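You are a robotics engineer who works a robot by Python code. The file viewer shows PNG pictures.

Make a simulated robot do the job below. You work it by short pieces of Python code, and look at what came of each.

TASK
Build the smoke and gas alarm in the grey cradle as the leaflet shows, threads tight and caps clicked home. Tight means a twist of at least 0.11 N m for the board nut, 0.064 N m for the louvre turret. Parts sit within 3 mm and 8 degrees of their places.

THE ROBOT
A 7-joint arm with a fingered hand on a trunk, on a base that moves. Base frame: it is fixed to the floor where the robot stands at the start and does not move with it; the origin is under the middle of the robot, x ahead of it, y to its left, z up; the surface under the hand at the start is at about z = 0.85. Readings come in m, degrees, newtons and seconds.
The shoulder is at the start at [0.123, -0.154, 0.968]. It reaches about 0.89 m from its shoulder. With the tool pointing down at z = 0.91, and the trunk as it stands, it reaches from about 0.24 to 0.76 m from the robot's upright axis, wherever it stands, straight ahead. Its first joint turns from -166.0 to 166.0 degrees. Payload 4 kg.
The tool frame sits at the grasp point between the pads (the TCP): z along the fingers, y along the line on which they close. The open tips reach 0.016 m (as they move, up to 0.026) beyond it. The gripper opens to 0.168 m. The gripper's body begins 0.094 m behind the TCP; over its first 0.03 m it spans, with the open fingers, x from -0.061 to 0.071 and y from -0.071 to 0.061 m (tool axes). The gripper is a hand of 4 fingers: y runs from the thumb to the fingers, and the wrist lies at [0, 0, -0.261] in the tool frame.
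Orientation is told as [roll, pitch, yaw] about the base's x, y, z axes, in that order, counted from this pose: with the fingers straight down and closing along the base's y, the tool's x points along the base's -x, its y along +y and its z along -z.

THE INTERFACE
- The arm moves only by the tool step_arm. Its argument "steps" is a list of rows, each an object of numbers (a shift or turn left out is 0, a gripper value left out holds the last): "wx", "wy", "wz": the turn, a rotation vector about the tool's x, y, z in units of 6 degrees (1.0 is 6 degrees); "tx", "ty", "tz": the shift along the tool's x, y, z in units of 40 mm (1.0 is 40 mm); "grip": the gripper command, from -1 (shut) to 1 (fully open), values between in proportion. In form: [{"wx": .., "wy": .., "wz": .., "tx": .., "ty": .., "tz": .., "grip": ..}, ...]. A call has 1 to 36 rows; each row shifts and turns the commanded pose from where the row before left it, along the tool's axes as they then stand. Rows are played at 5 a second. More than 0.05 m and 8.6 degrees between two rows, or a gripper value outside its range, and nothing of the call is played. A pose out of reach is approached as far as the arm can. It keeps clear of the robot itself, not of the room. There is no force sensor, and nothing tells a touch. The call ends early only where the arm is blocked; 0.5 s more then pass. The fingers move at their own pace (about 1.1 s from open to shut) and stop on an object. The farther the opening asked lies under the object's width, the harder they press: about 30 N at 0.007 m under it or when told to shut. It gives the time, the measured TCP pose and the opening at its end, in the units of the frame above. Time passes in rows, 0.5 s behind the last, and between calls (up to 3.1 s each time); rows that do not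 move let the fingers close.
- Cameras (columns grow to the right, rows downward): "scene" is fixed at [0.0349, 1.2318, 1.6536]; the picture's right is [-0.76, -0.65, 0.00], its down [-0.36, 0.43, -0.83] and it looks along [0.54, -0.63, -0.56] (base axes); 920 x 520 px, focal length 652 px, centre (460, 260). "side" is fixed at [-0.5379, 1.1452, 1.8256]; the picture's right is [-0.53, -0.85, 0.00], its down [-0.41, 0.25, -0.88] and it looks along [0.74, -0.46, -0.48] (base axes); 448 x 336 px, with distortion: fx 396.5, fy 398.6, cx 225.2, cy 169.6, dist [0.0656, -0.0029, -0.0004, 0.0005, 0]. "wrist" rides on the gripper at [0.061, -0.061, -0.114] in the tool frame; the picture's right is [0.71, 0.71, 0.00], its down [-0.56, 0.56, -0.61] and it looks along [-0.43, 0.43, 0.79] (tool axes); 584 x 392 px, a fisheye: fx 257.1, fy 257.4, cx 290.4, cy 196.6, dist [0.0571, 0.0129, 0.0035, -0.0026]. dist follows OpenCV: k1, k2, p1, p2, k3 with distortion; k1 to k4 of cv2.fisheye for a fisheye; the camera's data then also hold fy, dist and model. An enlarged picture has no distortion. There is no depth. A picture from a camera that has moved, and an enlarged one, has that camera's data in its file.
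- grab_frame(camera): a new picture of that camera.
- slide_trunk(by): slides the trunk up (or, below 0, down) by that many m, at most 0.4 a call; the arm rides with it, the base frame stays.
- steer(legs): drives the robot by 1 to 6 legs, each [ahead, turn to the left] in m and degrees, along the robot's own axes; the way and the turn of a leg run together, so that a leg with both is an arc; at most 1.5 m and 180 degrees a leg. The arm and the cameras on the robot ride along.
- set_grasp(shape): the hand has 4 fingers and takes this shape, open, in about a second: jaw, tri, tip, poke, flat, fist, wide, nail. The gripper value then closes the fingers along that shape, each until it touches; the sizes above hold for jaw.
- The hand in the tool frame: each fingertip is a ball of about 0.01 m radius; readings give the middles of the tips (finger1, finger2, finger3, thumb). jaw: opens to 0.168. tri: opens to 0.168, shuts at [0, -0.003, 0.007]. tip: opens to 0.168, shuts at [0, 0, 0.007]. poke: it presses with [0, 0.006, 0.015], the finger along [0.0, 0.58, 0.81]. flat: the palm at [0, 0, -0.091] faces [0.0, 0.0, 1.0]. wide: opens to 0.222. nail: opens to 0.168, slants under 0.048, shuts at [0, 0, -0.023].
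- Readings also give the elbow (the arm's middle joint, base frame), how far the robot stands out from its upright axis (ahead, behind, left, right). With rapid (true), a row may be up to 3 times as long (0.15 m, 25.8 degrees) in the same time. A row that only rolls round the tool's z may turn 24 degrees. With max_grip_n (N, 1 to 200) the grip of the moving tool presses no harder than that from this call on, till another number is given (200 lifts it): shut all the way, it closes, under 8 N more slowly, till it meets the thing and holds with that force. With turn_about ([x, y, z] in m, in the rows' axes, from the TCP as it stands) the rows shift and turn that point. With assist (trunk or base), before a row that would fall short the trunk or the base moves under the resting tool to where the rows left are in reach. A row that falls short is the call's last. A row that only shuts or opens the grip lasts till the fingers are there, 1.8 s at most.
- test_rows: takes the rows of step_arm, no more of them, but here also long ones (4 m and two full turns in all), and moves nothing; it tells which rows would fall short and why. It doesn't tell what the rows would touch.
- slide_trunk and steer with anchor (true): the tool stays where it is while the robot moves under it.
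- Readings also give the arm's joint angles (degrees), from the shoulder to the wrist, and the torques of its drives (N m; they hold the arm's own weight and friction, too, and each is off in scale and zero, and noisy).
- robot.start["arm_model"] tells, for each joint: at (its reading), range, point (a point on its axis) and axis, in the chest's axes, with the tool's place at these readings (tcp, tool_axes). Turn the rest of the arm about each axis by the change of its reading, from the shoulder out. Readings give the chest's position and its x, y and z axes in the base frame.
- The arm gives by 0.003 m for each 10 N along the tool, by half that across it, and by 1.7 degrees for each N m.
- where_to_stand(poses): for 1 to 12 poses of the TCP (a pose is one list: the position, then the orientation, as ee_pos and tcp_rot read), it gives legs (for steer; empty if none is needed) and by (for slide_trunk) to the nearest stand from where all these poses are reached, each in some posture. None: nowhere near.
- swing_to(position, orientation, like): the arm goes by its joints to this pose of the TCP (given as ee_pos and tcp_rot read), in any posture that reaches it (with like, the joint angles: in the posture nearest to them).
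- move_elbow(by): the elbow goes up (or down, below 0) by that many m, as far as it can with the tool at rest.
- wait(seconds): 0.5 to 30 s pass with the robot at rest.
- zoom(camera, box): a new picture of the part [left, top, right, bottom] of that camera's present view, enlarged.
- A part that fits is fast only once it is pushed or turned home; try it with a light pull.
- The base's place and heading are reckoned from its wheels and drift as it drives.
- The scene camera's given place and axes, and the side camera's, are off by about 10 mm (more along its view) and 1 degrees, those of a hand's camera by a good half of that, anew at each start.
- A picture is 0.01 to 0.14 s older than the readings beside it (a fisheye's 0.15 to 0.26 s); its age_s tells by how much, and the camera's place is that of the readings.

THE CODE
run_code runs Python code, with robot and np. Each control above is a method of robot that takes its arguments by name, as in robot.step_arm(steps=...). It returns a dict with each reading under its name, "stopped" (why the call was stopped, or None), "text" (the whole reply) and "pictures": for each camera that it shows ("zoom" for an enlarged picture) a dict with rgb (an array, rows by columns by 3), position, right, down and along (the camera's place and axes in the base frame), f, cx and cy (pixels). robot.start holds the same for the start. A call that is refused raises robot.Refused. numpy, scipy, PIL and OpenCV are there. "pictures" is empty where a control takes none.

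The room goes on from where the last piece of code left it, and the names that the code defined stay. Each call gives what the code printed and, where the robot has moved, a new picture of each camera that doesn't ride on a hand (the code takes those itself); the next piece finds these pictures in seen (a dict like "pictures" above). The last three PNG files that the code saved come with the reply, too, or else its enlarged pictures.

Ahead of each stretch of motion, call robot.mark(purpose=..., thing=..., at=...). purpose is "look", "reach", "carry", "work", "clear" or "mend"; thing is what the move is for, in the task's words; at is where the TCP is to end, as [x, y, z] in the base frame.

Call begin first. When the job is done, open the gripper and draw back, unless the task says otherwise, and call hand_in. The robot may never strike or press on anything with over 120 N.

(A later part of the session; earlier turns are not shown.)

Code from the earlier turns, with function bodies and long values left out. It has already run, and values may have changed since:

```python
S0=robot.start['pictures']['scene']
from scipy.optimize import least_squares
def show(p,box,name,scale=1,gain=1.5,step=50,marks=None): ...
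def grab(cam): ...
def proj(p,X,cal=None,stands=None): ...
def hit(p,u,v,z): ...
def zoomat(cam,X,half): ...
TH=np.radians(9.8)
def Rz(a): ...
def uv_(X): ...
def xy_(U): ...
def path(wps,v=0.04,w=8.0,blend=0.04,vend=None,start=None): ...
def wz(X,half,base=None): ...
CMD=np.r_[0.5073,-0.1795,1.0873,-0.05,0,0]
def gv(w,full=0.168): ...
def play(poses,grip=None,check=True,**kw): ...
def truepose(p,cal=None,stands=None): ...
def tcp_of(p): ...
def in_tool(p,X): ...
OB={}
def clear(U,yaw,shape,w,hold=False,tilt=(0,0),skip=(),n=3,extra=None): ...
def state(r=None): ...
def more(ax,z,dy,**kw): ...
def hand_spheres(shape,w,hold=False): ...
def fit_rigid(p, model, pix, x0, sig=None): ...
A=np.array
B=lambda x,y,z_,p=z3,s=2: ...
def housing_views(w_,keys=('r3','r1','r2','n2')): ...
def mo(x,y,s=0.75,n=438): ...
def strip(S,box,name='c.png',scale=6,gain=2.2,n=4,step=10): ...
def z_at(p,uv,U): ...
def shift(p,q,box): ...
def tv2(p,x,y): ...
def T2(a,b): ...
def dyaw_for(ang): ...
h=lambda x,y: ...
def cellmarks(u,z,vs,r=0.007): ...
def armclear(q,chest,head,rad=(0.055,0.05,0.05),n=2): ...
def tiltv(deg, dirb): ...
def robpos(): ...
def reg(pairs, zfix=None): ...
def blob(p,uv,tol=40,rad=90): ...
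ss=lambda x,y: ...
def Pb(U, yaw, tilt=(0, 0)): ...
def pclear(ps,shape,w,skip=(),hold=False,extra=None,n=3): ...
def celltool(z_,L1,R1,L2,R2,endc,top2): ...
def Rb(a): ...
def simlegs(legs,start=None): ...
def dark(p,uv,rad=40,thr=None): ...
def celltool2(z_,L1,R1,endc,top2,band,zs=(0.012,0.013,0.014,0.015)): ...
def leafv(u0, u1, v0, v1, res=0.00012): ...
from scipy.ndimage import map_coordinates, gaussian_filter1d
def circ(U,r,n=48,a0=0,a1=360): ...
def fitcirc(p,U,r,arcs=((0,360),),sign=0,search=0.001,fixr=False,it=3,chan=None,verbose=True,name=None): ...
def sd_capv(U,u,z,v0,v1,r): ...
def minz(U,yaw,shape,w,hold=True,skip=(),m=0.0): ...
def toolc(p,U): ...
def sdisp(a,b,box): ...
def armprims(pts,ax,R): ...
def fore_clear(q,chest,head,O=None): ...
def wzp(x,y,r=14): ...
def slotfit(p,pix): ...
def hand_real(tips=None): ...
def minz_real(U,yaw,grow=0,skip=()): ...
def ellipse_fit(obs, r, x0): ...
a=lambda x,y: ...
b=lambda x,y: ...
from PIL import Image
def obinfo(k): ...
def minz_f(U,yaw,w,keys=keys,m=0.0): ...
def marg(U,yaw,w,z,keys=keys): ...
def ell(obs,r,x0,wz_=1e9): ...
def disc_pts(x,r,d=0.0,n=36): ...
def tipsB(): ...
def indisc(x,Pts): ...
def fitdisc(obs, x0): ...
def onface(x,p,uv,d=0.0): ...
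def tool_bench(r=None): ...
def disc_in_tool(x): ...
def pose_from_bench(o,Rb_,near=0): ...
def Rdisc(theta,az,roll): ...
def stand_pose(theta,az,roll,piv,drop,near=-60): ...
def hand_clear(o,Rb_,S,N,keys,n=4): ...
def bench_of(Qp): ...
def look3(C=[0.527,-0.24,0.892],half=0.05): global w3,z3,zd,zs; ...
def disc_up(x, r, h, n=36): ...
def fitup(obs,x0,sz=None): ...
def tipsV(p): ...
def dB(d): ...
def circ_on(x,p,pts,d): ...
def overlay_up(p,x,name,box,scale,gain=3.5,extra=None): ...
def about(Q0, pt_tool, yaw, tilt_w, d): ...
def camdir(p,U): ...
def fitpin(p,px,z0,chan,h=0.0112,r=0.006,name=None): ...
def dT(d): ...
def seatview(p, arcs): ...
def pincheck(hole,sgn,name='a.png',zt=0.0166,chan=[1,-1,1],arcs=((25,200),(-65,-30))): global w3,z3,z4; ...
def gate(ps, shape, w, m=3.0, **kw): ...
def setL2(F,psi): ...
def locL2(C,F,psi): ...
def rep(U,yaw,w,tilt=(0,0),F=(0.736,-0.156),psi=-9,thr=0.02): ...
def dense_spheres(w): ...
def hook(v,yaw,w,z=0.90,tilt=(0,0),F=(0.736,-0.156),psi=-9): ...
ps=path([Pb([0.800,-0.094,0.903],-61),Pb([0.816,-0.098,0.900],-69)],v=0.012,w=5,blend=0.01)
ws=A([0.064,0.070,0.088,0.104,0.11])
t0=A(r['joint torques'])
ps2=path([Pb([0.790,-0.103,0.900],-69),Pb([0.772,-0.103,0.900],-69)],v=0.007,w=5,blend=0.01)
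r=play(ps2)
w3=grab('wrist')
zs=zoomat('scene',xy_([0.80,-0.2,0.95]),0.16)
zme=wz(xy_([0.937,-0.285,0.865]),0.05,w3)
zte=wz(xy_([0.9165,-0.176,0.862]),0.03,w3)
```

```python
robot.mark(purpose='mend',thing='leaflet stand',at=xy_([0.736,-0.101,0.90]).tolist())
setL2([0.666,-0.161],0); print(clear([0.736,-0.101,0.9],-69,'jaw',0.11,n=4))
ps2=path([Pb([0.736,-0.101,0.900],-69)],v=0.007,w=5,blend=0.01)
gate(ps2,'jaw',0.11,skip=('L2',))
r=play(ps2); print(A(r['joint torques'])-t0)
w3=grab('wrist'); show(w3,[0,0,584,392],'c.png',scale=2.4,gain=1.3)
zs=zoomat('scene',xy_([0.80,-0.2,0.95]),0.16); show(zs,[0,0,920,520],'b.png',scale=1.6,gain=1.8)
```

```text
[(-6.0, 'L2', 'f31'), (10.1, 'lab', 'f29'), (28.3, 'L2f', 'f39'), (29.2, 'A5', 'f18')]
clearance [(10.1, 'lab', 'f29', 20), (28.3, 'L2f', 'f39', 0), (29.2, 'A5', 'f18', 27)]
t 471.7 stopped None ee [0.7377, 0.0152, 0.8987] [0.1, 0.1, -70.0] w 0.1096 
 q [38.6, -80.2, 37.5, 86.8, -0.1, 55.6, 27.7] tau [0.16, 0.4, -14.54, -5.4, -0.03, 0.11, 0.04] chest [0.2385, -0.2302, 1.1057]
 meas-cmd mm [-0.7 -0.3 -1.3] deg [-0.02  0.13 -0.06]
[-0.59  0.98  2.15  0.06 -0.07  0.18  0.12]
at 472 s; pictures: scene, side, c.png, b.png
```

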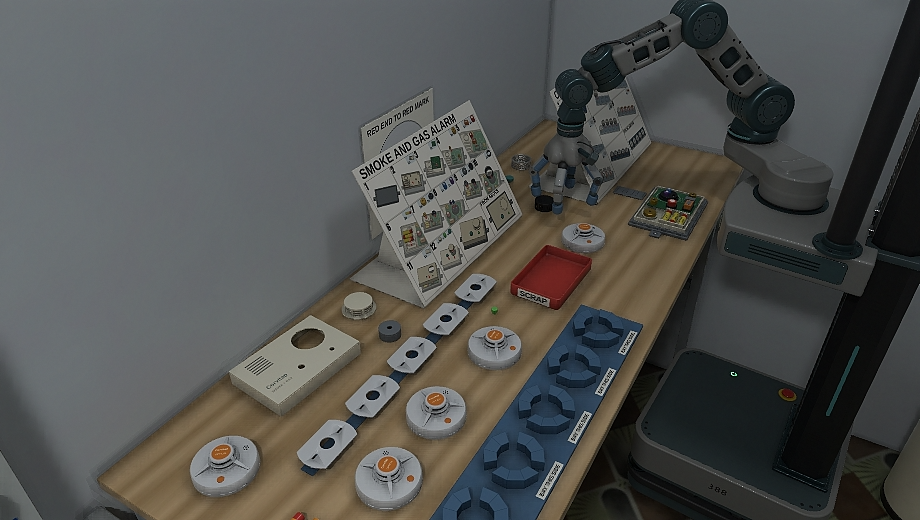

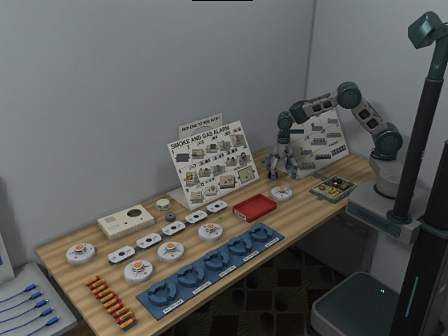

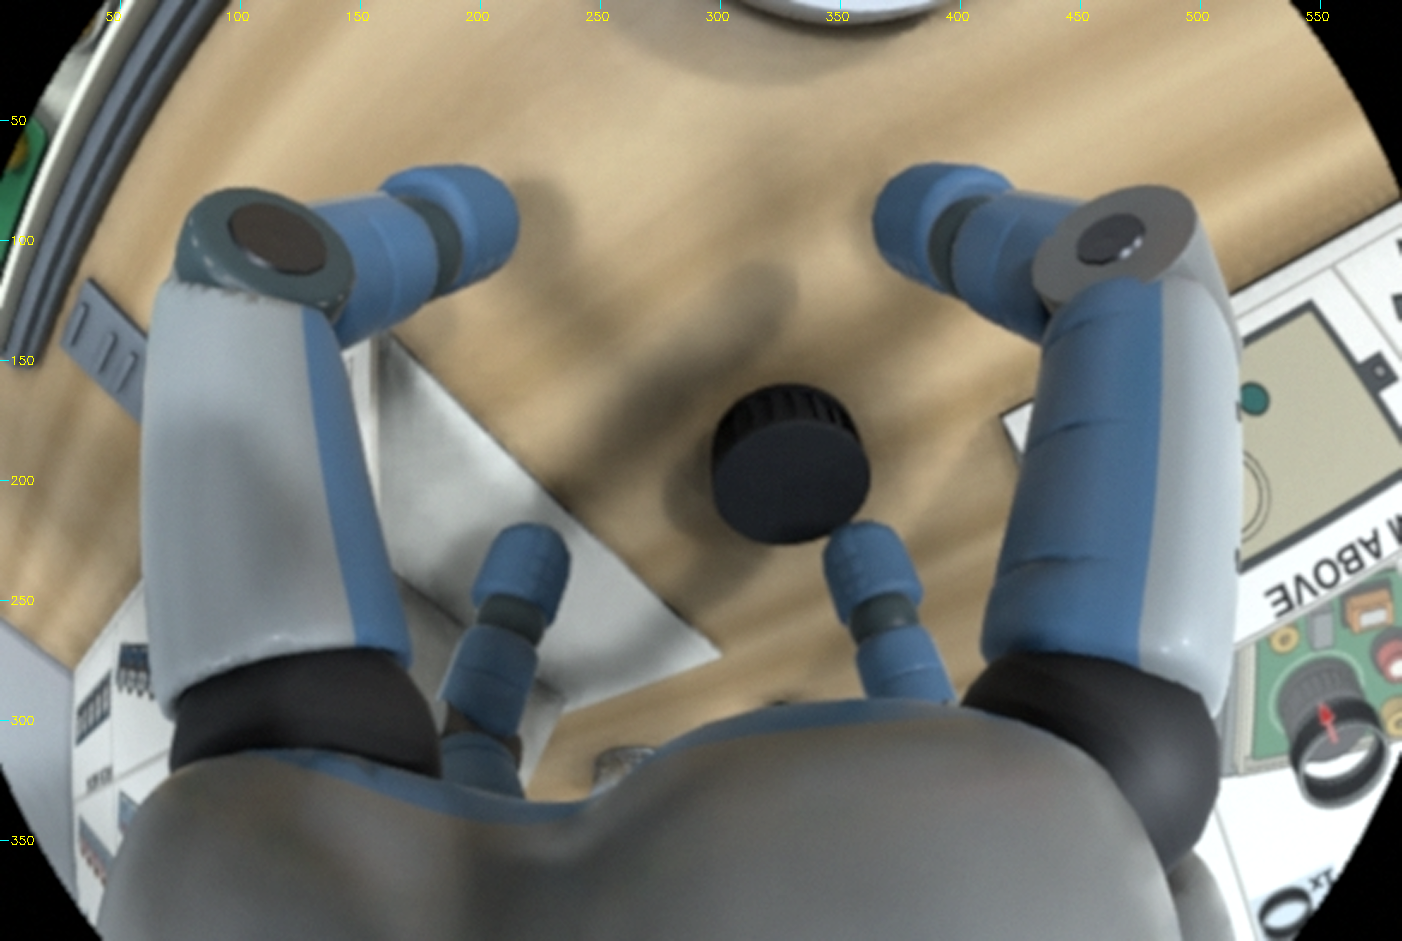

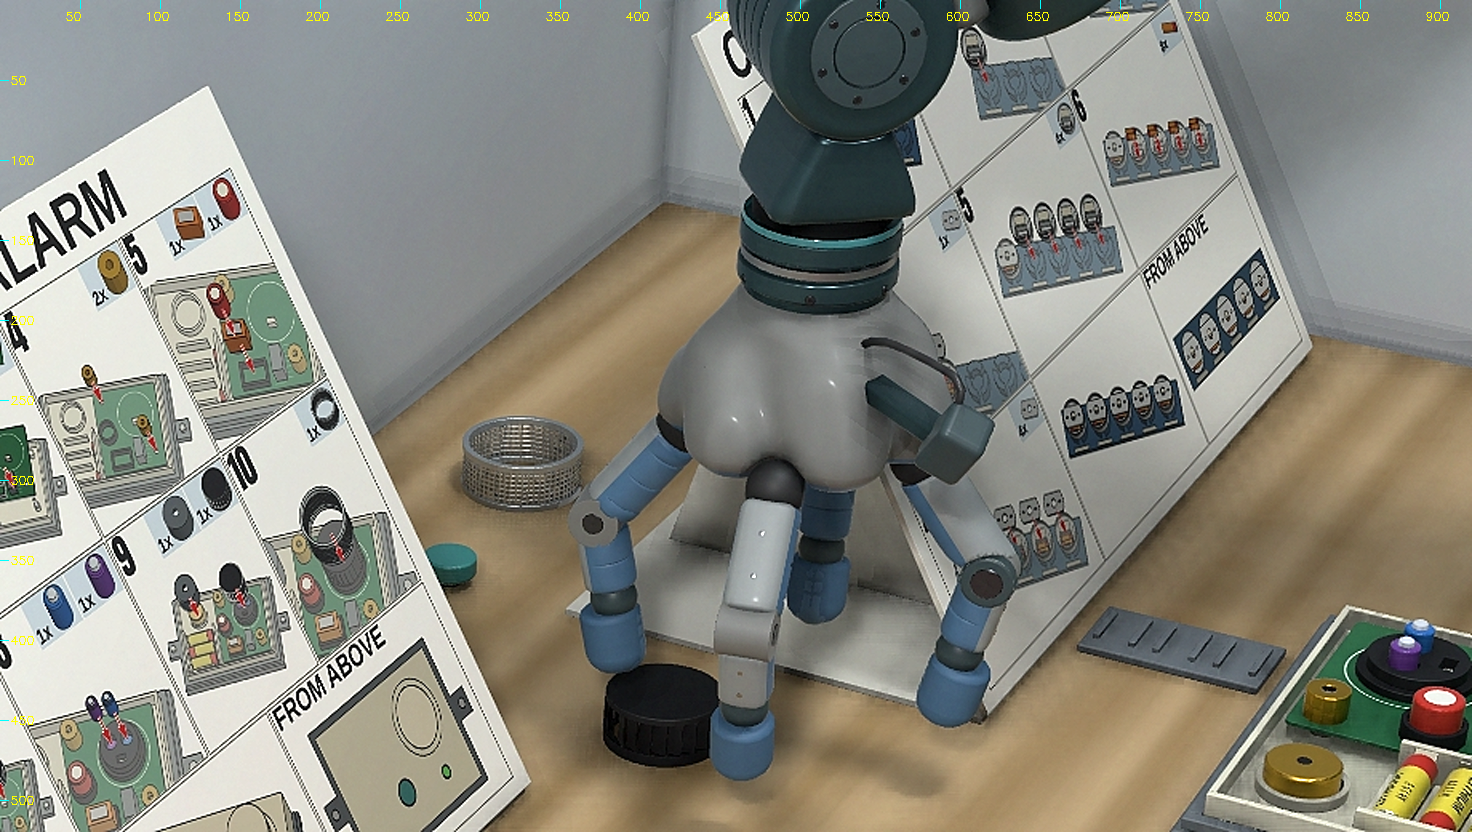

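```python
for px in [(721,654),(600,540),(390,333),(565,711)]:
    print(uv_(hit(w3,(px[0]+.5)/2.4-.5,(px[1]+.5)/2.4-.5,0.855)).round(4))
for px in [(986,716),(1310,349),(566,607)]:
    print('scene',uv_(hit(zs,(px[0]+.5)/1.6-.5,(px[1]+.5)/1.6-.5,0.855)).round(4))
print('top corner ray at z=1.115',uv_(hit(zs,692.5/1.6-.5,37.5/1.6-.5,1.115)).round(4))
a=show(S0,[500,50,700,230],None,scale=4,gain=1.8); b=show(grab('scene'),[500,50,700,230],None,scale=4,gain=1.8); Image.fromarray(np.hstack([a,b])).save('a.png')
zm=zoomat('scene',xy_([0.937,-0.285,0.865]),0.035); show(zm,[230,100,690,420],'b.png',scale=2.6,gain=1.8)
```

```text
[ 0.862  -0.1743  0.855 ]
[ 0.779  -0.1731  0.855 ]
[ 0.6783 -0.1733  0.855 ]
[ 0.8619 -0.2671  0.855 ]
scene [ 0.6734 -0.1787  0.855 ]
scene [ 0.6673 -0.5962  0.855 ]
scene [ 0.864  -0.1798  0.855 ]
top corner ray at z=1.115 [ 0.8234 -0.1788  1.115 ]
at 472 s; pictures: a.png, b.png
```

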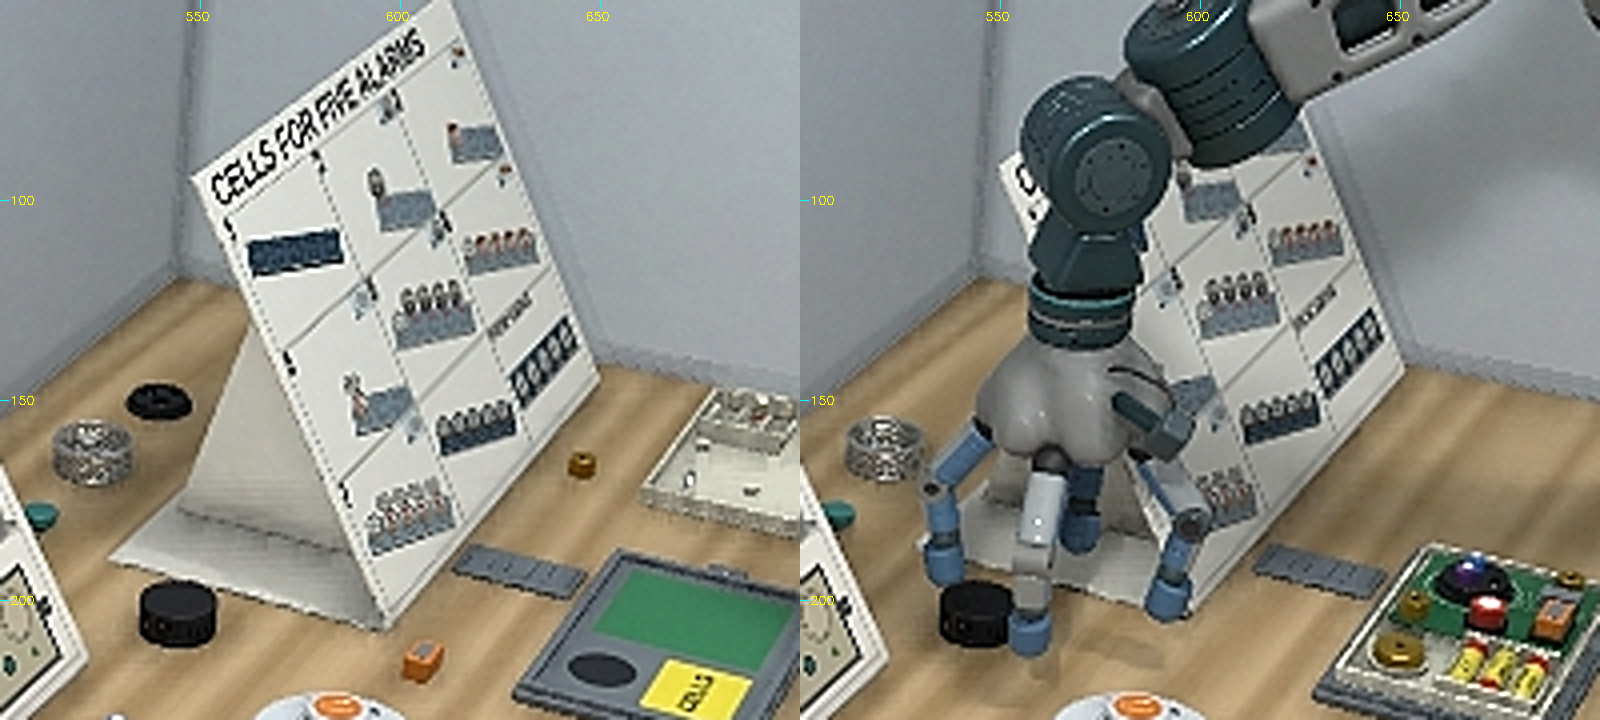

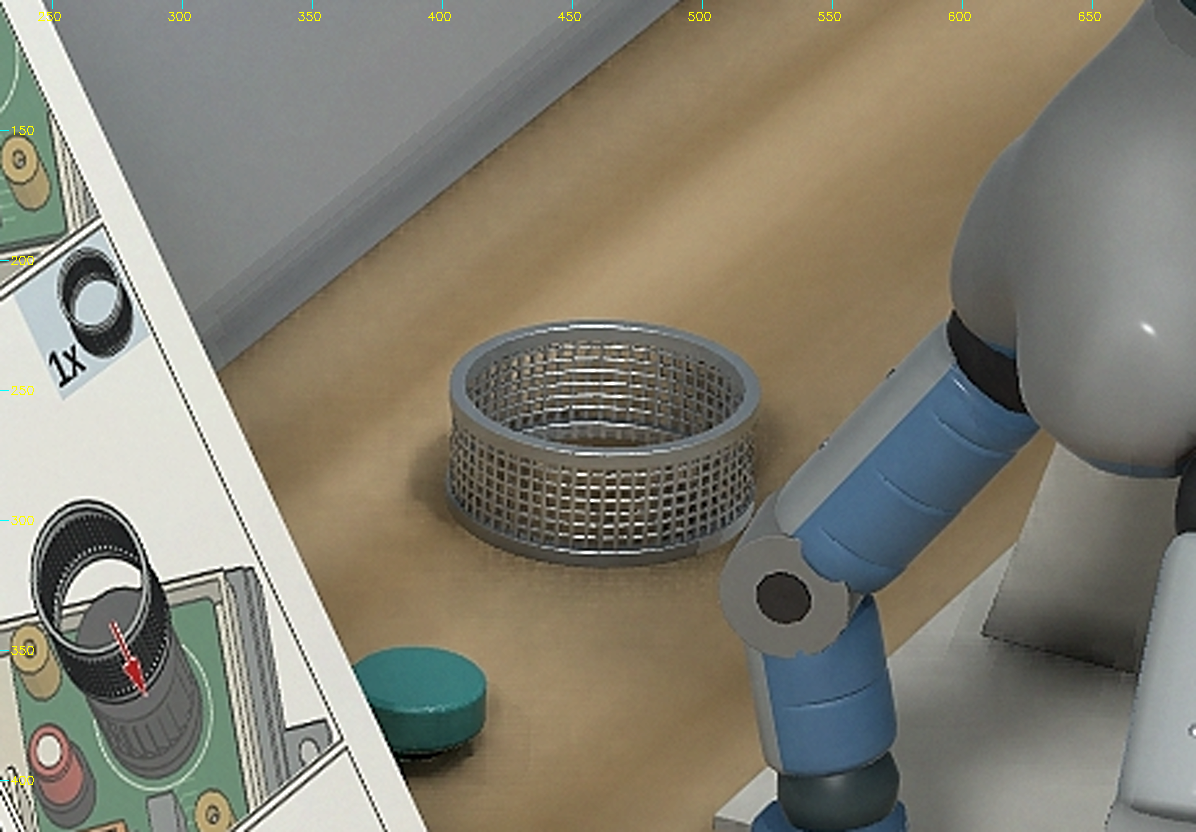

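```python
setL2([0.670,-0.173],-0.3)
SEATv=A([0.5243,-0.2668])
for z in (0.8997,0.8977):
    for yaw in (-55,-45,-35,-30,-25,-15):
        print(z,yaw,clear([*SEATv,z],yaw,'jaw',0.0477,skip=('flange','boss','purpleS','purpleT','blueS','blueT'),n=3), clear([*SEATv,z],yaw,'jaw',0.058,skip=('flange','boss','purpleS','purpleT','blueS','blueT'),n=1))
for yaw in (-69,-62,-55,-45): print(yaw,clear([0.7826,-0.099,0.874],yaw,'jaw',0.064,n=4))
```

```text
0.8997 -55 [(-5.0, 'redS', 'f18'), (3.5, 'nut2', 'th8'), (4.1, 'csock', 'f19')] [(-7.3, 'redS', 'f19')]
0.8997 -45 [(-4.3, 'redS', 'f18'), (4.5, 'csock', 'f19'), (4.5, 'nut2', 'th8')] [(-6.0, 'redS', 'f19')]
0.8997 -35 [(-0.6, 'redS', 'f18'), (6.2, 'csock', 'f19'), (6.2, 'nut1', 'f28')] [(-1.3, 'redS', 'f18')]
0.8997 -30 [(2.1, 'redS', 'f18'), (4.5, 'nut1', 'f28'), (7.6, 'csock', 'f19')] [(1.7, 'redS', 'f18')]
0.8997 -25 [(3.4, 'nut1', 'f28'), (5.1, 'redS', 'f18'), (7.0, 'orangeS', 'f18')] [(1.7, 'nut1', 'f29')]
0.8997 -15 [(2.5, 'nut1', 'f28'), (4.4, 'orangeS', 'f18'), (4.9, 'relay', 'f19')] [(0.6, 'nut1', 'f29')]
0.8977 -55 [(-7.0, 'redS', 'f18'), (1.8, 'nut2', 'th8'), (2.1, 'csock', 'f19')] [(-9.3, 'redS', 'f19')]
0.8977 -45 [(-6.0, 'redS', 'f18'), (2.6, 'csock', 'f19'), (2.9, 'nut2', 'th8')] [(-6.8, 'redS', 'f19')]
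0.8977 -35 [(-1.6, 'redS', 'f18'), (4.5, 'csock', 'f19'), (4.9, 'nut1', 'f28')] [(-2.5, 'redS', 'f18')]
0.8977 -30 [(1.3, 'redS', 'f18'), (3.0, 'nut1', 'f28'), (6.1, 'csock', 'f19')] [(0.8, 'redS', 'f18')]
0.8977 -25 [(1.7, 'nut1', 'f28'), (4.4, 'redS', 'f18'), (6.0, 'orangeS', 'f17')] [(-0.1, 'nut1', 'f28')]
0.8977 -15 [(0.8, 'nut1', 'f28'), (3.2, 'orangeS', 'f18'), (3.7, 'relay', 'f19')] [(-0.9, 'nut1', 'f29')]
-69 [(7.1, 'lab', 'f19'), (19.0, 'L2', 'palm'), (21.6, 'L2f', 'f37'), (29.0, 'L1', 'f23')]
-62 [(7.0, 'lab', 'f19'), (17.5, 'L2', 'palm'), (20.9, 'L1', 'f23'), (22.8, 'L2f', 'f37')]
-55 [(7.0, 'lab', 'f19'), (13.1, 'L1', 'f23'), (17.1, 'L2', 'palm'), (24.6, 'L2f', 'f37')]
-45 [(4.2, 'L1', 'f23'), (7.1, 'lab', 'f19'), (18.2, 'L2', 'palm'), (24.9, 'L1f', 'f28')]
at 472 s; pictures: none, as the robot has not moved
```

```python
G=A([0.7826,-0.0990,0.875])
ps=path([Pb([0.7826,-0.099,0.902],-62),Pb(G,-62)],v=0.014,w=5,blend=0.012)
n=len(ps); ws=np.interp(np.arange(1,n+1),[0,1,4,n],[0.11,0.108,0.070,0.066]); print(n,ws)
robot.mark(purpose='reach',thing='labyrinth cap',at=xy_(G).tolist())
gate(ps,'jaw',ws,m=2,skip=('L2',)); print(pclear(ps,'jaw',ws))
r=play(ps,grip=[gv(x) for x in ws])
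w3=grab('wrist'); show(w3,[0,0,584,392],'c.png',scale=2.4,gain=1.3)
z3=wz(xy_([0.7823,-0.0983,0.8732]),0.045,w3)
U,rl=fitcirc(z3,[0.7823,-0.0983,0.8732],0.02385,arcs=((-20,20),),sign=1,search=0.002,fixr=True,name='b.png'); print(in_tool(z3,xy_(U))*1000)
```

```text
7 [0.108      0.09533333 0.08266667 0.07       0.06866667 0.06733333
 0.066     ]
clearance [(8.0, 'lab', 'f19', 24), (20.7, 'L1', 'f23', 22), (22.9, 'L2f', 'f37', 27)]
[(2.3, 'L2', 'f31', 0), (8.0, 'lab', 'f19', 6), (20.7, 'L1', 'f23', 5)]
t 473.6 stopped None ee [0.7841, 0.024, 0.8747] [-0.2, 0.0, -63.0] w 0.0654 
 q [35.1, -73.2, 46.5, 76.4, 0.0, 57.2, 17.1] tau [0.96, -0.25, -16.5, -5.39, 0.01, -0.04, 0.01] chest [0.2385, -0.2309, 1.1058]
 meas-cmd mm [-0.  -0.6 -0.3] deg [-0.02 -0.09  0.18]
c [ 0.78181 -0.09907  0.8732 ] D mm 47.7 med res 0.021 inl 1.0
[0.40661652 0.50338785 1.3751665 ]
at 474 s; pictures: scene, side, c.png, b.png
```

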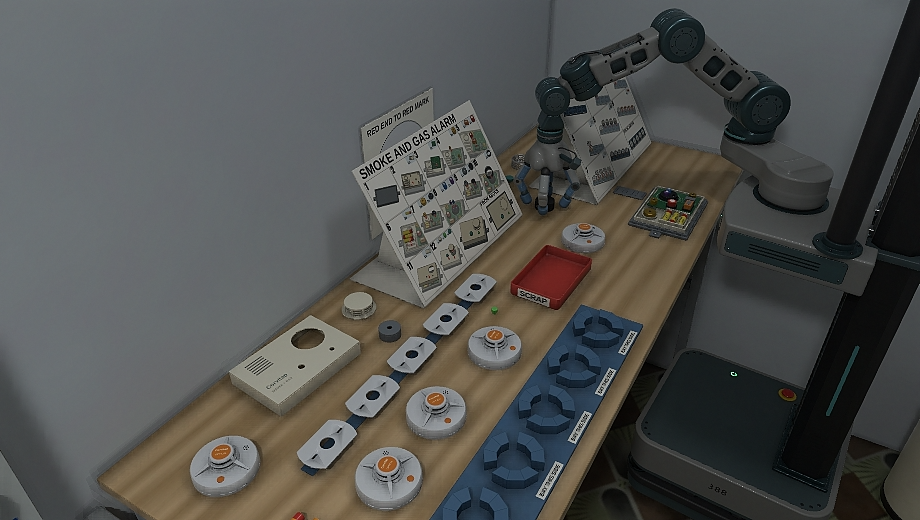

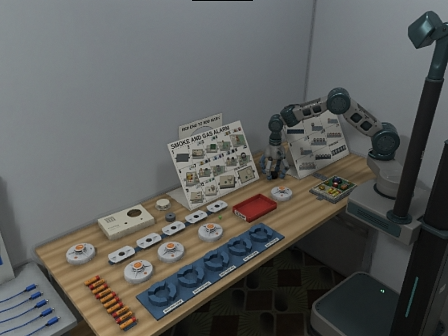

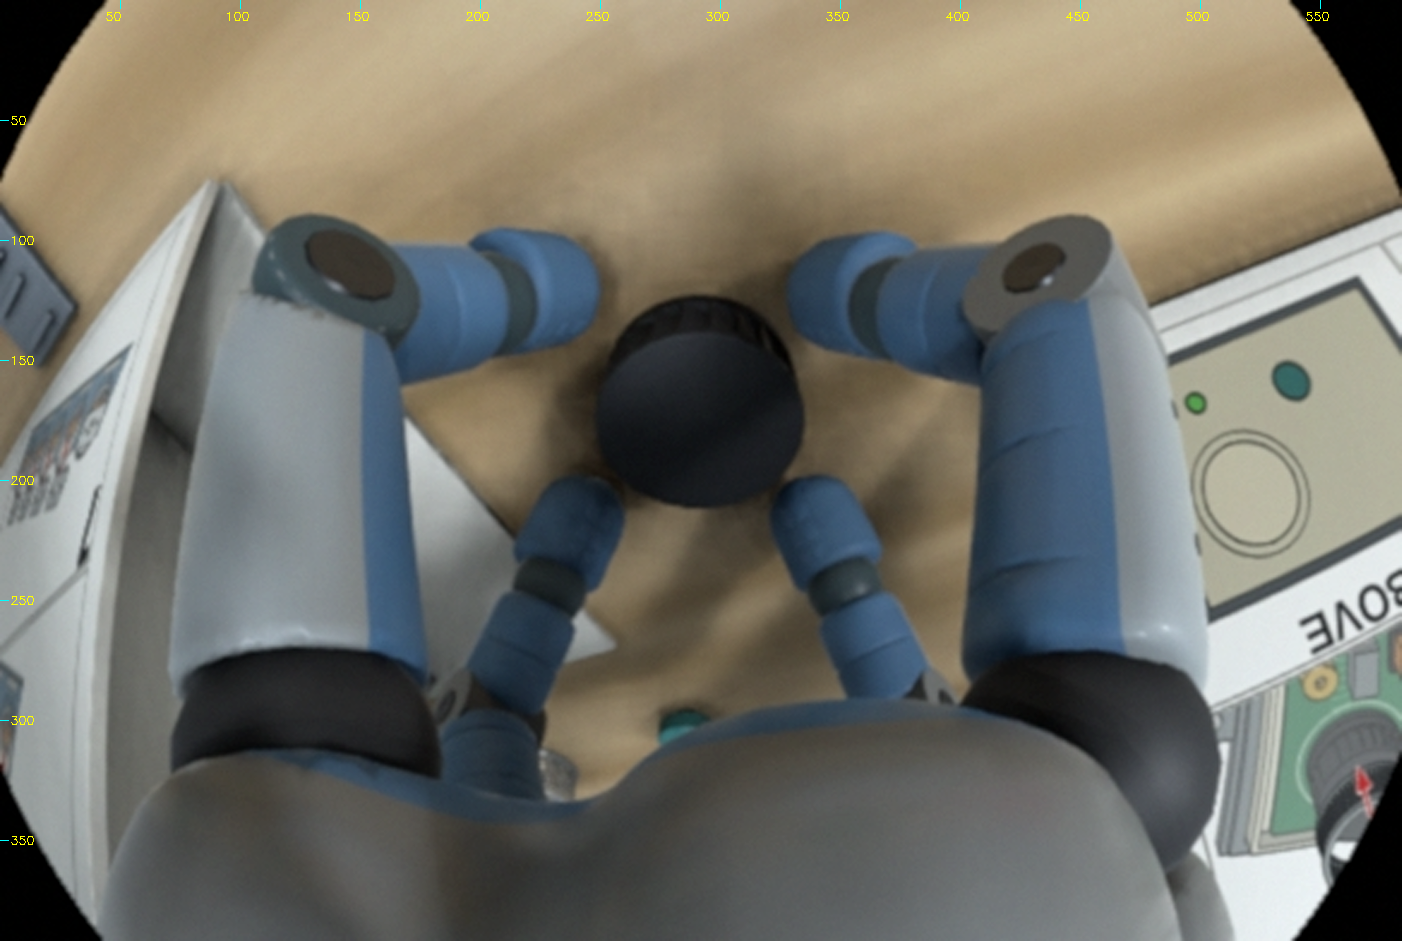

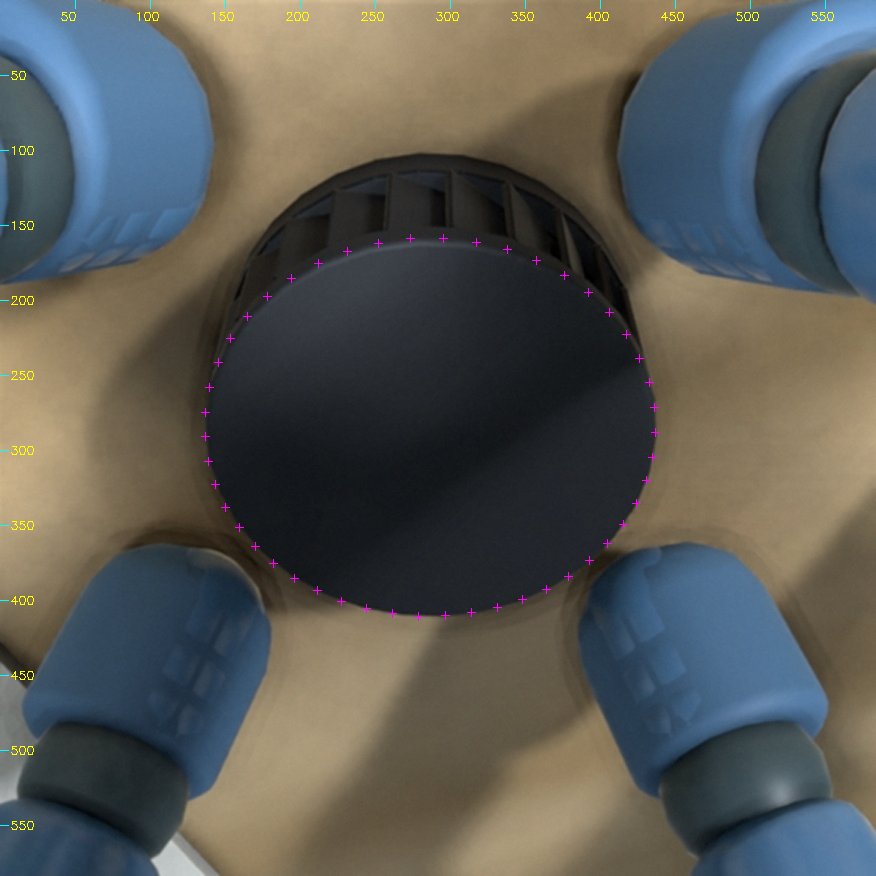

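```python
r=play([CMD]*4,grip=-1,max_grip_n=11); state()
robot.mark(purpose='carry',thing='labyrinth cap',at=xy_([0.5243,-0.2668,0.8997]).tolist())
r=play([CMD+dB([0,0,0.004]),CMD+dB([0,0.001,0.012]),CMD+dB([-0.002,0.004,0.022])]); state()
w3=grab('wrist'); z3=wz(tcp_of(w3)[0],0.045,w3); T_=uv_(tcp_of(z3)[0])
U,rl=fitcirc(z3,T_+[0,0,-0.0015],0.02385,arcs=((-25,25),(75,105),(255,285)),sign=1,search=0.002,name='b.png'); print(in_tool(z3,xy_(U))*1000)
zs=zoomat('scene',xy_(T_+[0,0,-0.01]),0.04); show(zs,[230,100,690,420],'a.png',scale=2.4,gain=2.4)
```

```text
t 475.6 stopped None ee [0.7842, 0.024, 0.8748] [-0.1, 0.1, -63.1] w 0.045 
 q [35.1, -73.2, 46.5, 76.4, 0.0, 57.2, 17.1] tau [0.25, -0.15, -16.16, -5.64, -0.03, -0.01, -0.01] chest [0.2385, -0.2309, 1.1058]
 meas-cmd mm [ 0.1 -0.6 -0.2] deg [-0.12  0.04  0.13]
tips [[28.4, -0.3, 6.0], [0.3, 30.8, 5.7], [-30.2, -0.6, 6.0], [0.3, -29.8, 5.3]]
t 476.7 stopped None ee [0.782, 0.0277, 0.8958] [-0.1, 0.1, -63.1] w 0.045 
 q [34.4, -72.9, 43.9, 76.2, 0.0, 60.0, 17.6] tau [0.04, 0.56, -15.69, -5.98, -0.04, 0.07, -0.01] chest [0.2386, -0.2308, 1.1058]
 meas-cmd mm [ 0.4 -0.6 -1.2] deg [-0.12  0.04  0.13]
tips [[28.4, -0.3, 6.0], [0.3, 30.8, 5.7], [-30.2, -0.6, 6.0], [0.3, -29.8, 5.3]]
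c [ 0.78052 -0.09563  0.89588] D mm 48.22 med res 0.083 inl 0.52
[-1.16187572  0.67593437  1.49716644]
at 477 s; pictures: scene, side, b.png, a.png
```

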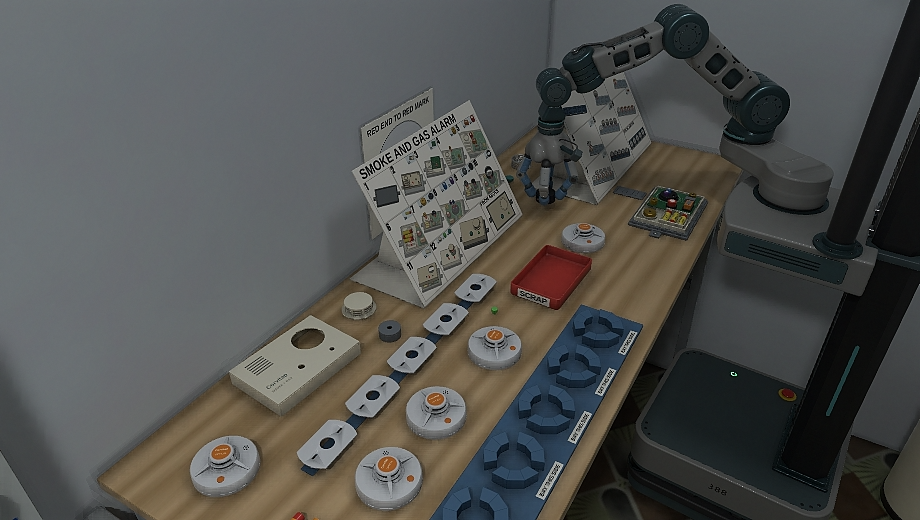

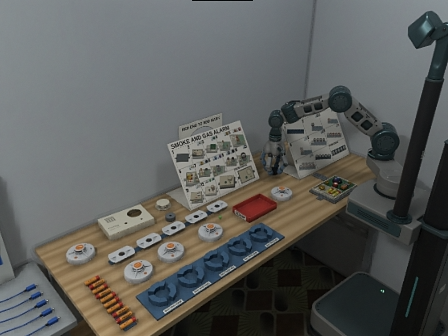

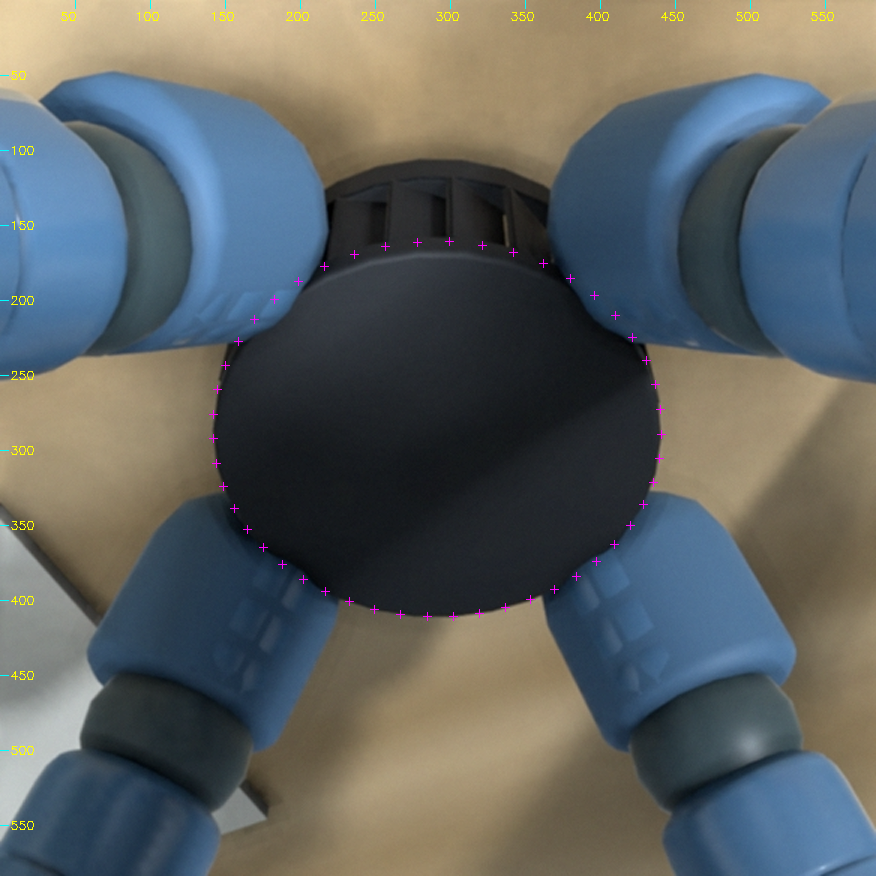

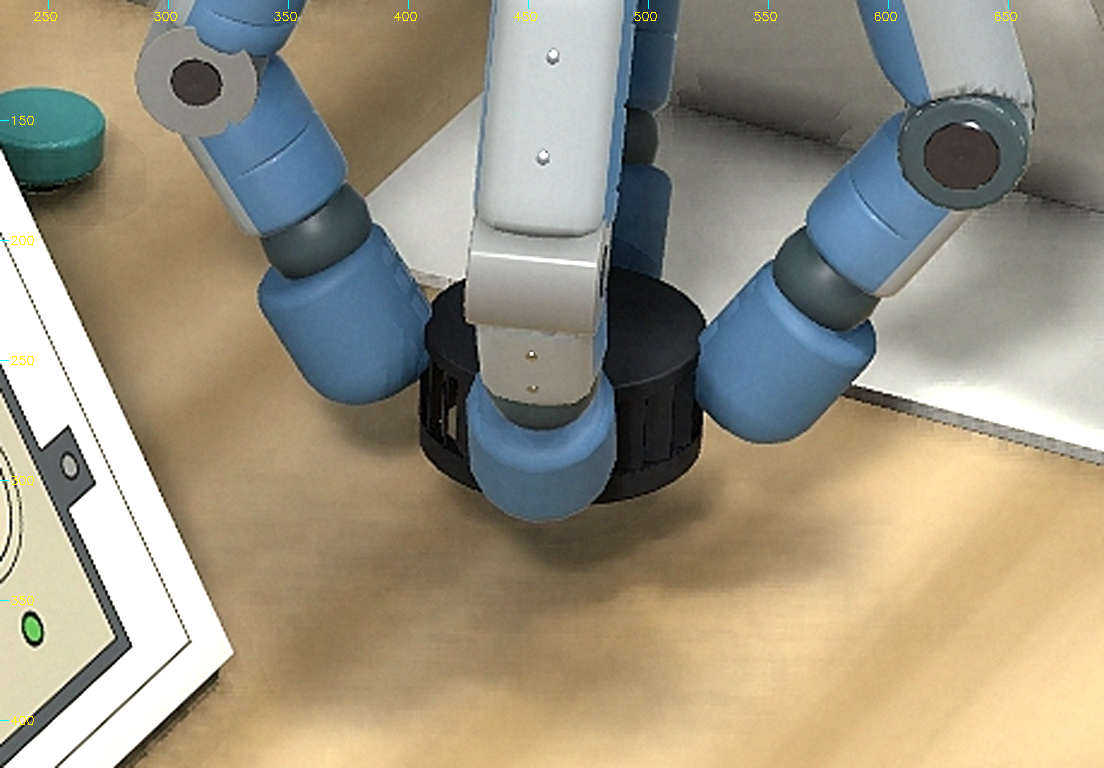

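```python
zl0=z3
def ringload(r,z0,z1,n=12,rad=0.003):
    return A([[(r-rad)*np.cos(t),(r-rad)*np.sin(t),z,rad] for t in np.arange(n)*2*np.pi/n for z in (z0+rad,z1-rad)])
OB.pop('lab',None)
ld=ringload(0.024,0.0015,0.0232)
ps=path([Pb([0.735,-0.084,0.932],-60),Pb([0.645,-0.090,0.945],-52),Pb([0.5243,-0.2668,0.945],-28),Pb([0.5243,-0.2668,0.922],-28)],v=0.026,w=6,blend=0.05)
print(len(ps)); gate(ps,'jaw',0.041,m=4,extra=ld,n=5)
r=play(ps); state()
w3=grab('wrist'); z3=wz(tcp_of(w3)[0]+[0,0,-0.015],0.06,w3); show(z3,[0,0,2000,2000],'a.png',scale=1.9,gain=2.2)
zs=zoomat('scene',xy_([0.5243,-0.2668,0.9]),0.04); show(zs,[230,100,690,420],'b.png',scale=2.4,gain=2.6)
```

```text
17
clearance [(9.6, 'blueT', 'load', 67), (9.8, 'purpleT', 'load', 67), (10.4, 'blueS', 'load', 67), (10.5, 'purpleS', 'load', 67), (14.6, 'L2', 'f33', 13)]
t 480.6 stopped None ee [0.5535, -0.1798, 0.9202] [-0.1, 0.2, -29.2] w 0.0448 
 q [65.7, -106.9, -1.0, 137.4, -0.2, 43.7, -13.6] tau [-0.22, 0.0, -6.24, -4.72, 0.05, -0.04, 0.02] chest [0.2386, -0.2309, 1.1027]
 meas-cmd mm [-1.1  1.  -1.8] deg [-0.22  0.01  0.22]
tips [[28.4, -0.3, 6.0], [0.3, 30.8, 5.7], [-30.2, -0.6, 6.0], [0.3, -29.8, 5.3]]
at 481 s; pictures: scene, side, a.png, b.png
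```

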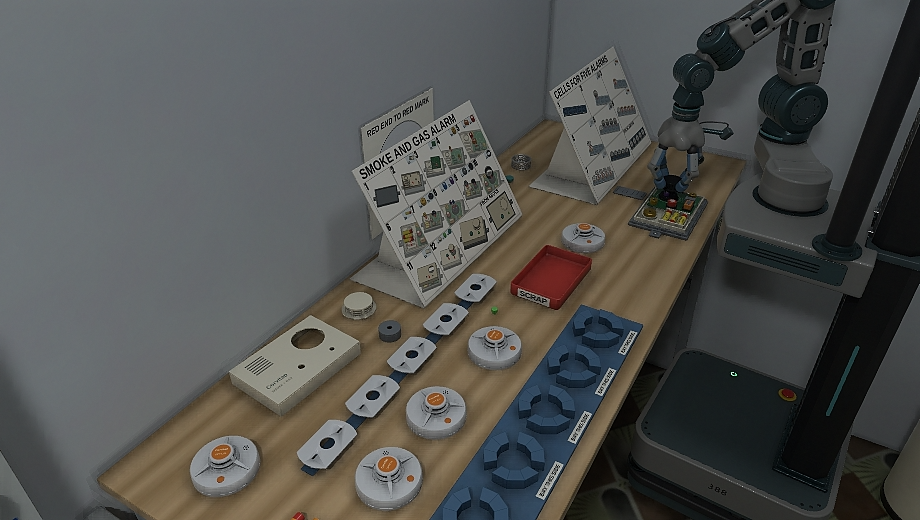

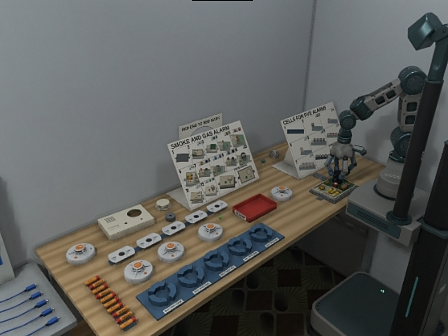

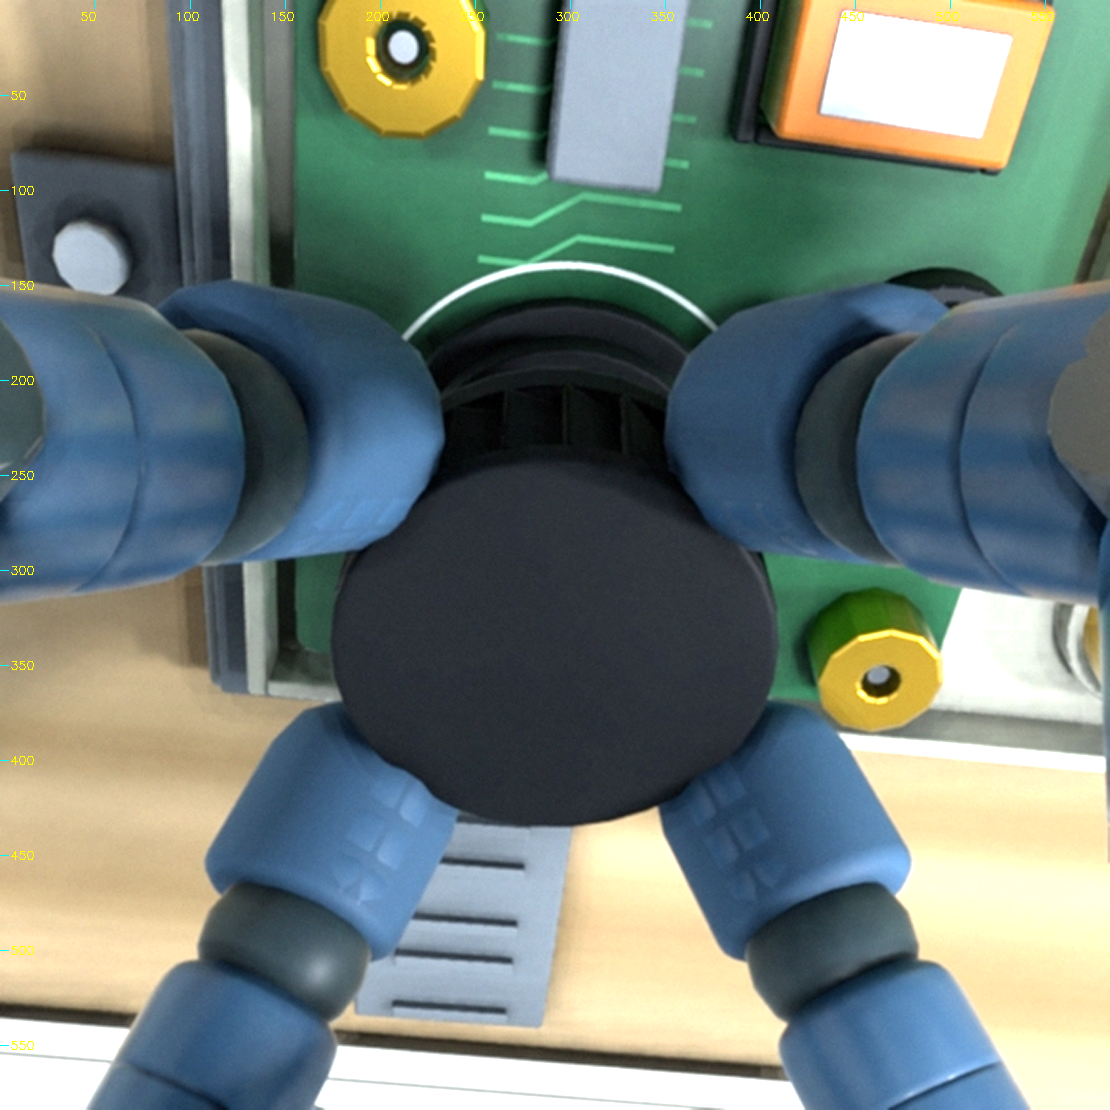

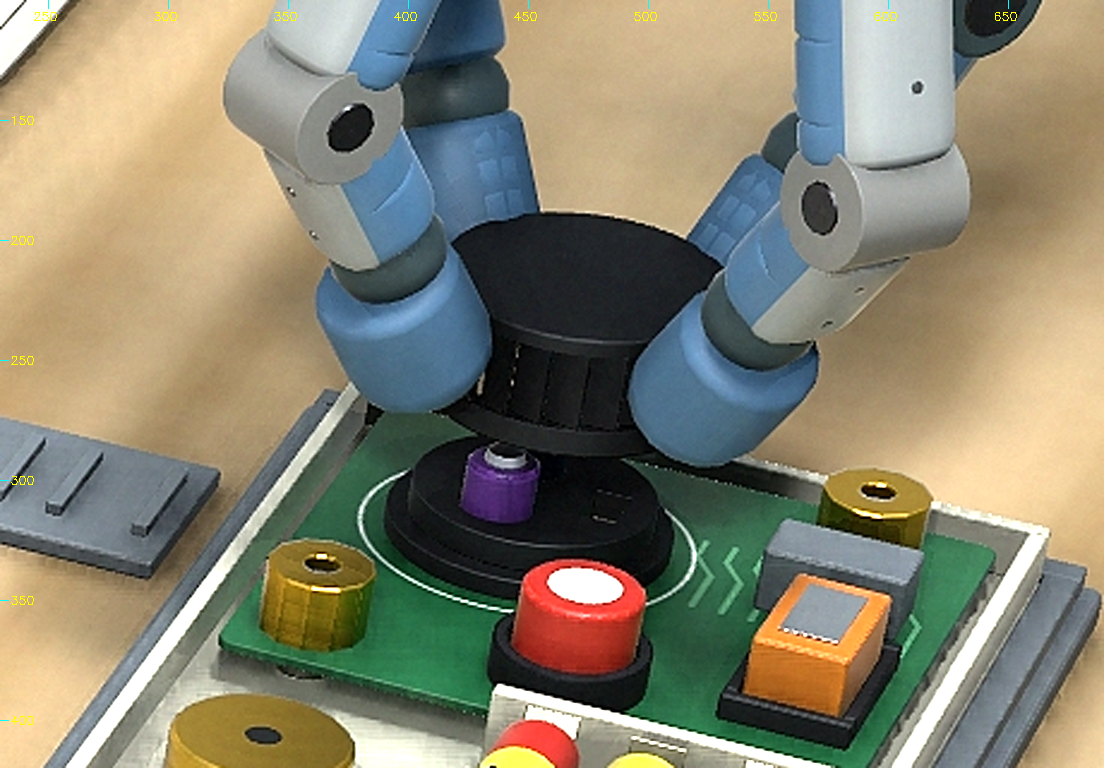

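```python
def fitrings(views,x0,rings,search=0.0012,it=4,free=(0,1,2,3,4),name=None,fs=0.08,verbose=True):
    # x: centre (bench) + tilt (u,v slopes of the axis); rings: list per view of (dz,r,arcs,sign,chan)
    x=A(x0,float)
    def pts(x,dz,r,T):
        n=A([x[3],x[4],1.]); n/=np.linalg.norm(n); e1=np.cross([0,1,0],n); e1/=np.linalg.norm(e1); e2=np.cross(n,e1)
        r=np.asarray(r); return x[:3]+n*dz+r[...,None]*(np.cos(T)[...,None]*e1+np.sin(T)[...,None]*e2)
    for k in range(it):
        obs=[]
        for p,rg in zip(views,rings):
            for (dz,r,arcs,sign,*ch) in rg:
                g=p['rgb'].astype(float); g=g.mean(2) if not ch else g@A(ch[0],float); g=np.log(np.maximum(g,0)+12) if not ch else g
                T=np.concatenate([np.radians(np.arange(a,b,2.)) for a,b in arcs]); s=np.linspace(-search,search,61)*(1 if k==0 else 0.55)
                q=proj(p,pts(x,dz,r+s[None,:]+0*T[:,None],T[:,None]+0*s[None,:])@Rz(TH).T); I=map_coordinates(g,[q[...,1],q[...,0]],order=1,mode='nearest')
                Gd=gaussian_filter1d(I,2,axis=1,order=1); Gd=np.abs(Gd) if sign==0 else Gd*sign; j=Gd[:,3:-3].argmax(1)+3; E=q[np.arange(len(T)),j]
                q0=proj(p,pts(x,dz,r+0*T,T)@Rz(TH).T); q1=proj(p,pts(x,dz,r+0*T,T+0.01)@Rz(TH).T); t=q1-q0; t/=np.linalg.norm(t,axis=1)[:,None]; nn=np.c_[t[:,1],-t[:,0]]
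                sc=np.linalg.norm(xy_(x[:3])-truepose(p)[0])/p['f']*1000; obs.append((p,dz,r,T,E,nn,sc))
        def f(y):
            xx=x.copy(); xx[list(free)]=y
            return np.concatenate([((proj(p,pts(xx,dz,r+0*T,T)@Rz(TH).T)-E)*nn).sum(1)*sc for p,dz,r,T,E,nn,sc in obs])
        so=least_squares(f,x[list(free)],loss='cauchy',f_scale=fs,x_scale=A([1e-3,1e-3,1e-3,.02,.02])[list(free)]); x[list(free)]=so.x
    if verbose: print('c',x[:3].round(5),'tilt deg',np.degrees(x[3:]).round(1),'med',np.median(np.abs(so.fun)).round(3),'inl',(np.abs(so.fun)<0.15).mean().round(2))
    if name:
        ims=[]
        for p in views:
            M=np.vstack([proj(p,pts(x,dz,r+0*T[::3],T[::3])@Rz(TH).T) for pp,dz,r,T,E,nn,sc in obs if pp is p]); lo=M.min(0)-25; hi=M.max(0)+25
            ims.append(show(p,[lo[0],lo[1],hi[0],hi[1]],None,scale=700/(hi-lo).max(),gain=3,marks=M,step=0))
        H=max(i.shape[0] for i in ims); Image.fromarray(np.hstack([np.pad(i,((0,H-i.shape[0]),(0,0),(0,0))) for i in ims])).save(name)
    return x
def arcs_rel(yaw,L): c=yaw+215.2; return [(c+a,c+b) for a,b in L]
T0=uv_(tcp_of(zl0)[0])
x0=fitrings([zl0],np.r_[T0+[0,0,-0.0015],0,0],[[(0,0.02385,arcs_rel(-62,[(160,200),(75,105),(-105,-75)]),1),(-0.0217,0.02385,arcs_rel(-62,[(-25,25)]),1)]],search=0.002,name='a.png')
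print('in tool',in_tool(zl0,xy_(x0[:3]))*1000)
T1=uv_(tcp_of(z3)[0]); print(T1)
x1=fitrings([z3],np.r_[T1+[0,0,-0.0015],0,0],[[(0,0.02385,arcs_rel(-28,[(160,200),(75,105),(-105,-75)]),1),(-0.0217,0.02385,arcs_rel(-28,[(-22,22)]),1)]],search=0.002,name='b.png')
print('in tool',in_tool(z3,xy_(x1[:3]))*1000)
```

```text
c [ 0.78066 -0.0957   0.89639] tilt deg [ 1.  -0.1] med 0.033 inl 1.0
in tool [-1.26964605  0.78955071  0.98578084]
[ 0.52303286 -0.26652872  0.91998218]
c [ 0.52461 -0.26658  0.91915] tilt deg [1.1 1.1] med 0.063 inl 0.81
in tool [-1.2762356   0.93709034  0.83199421]
at 481 s; pictures: a.png, b.png
```

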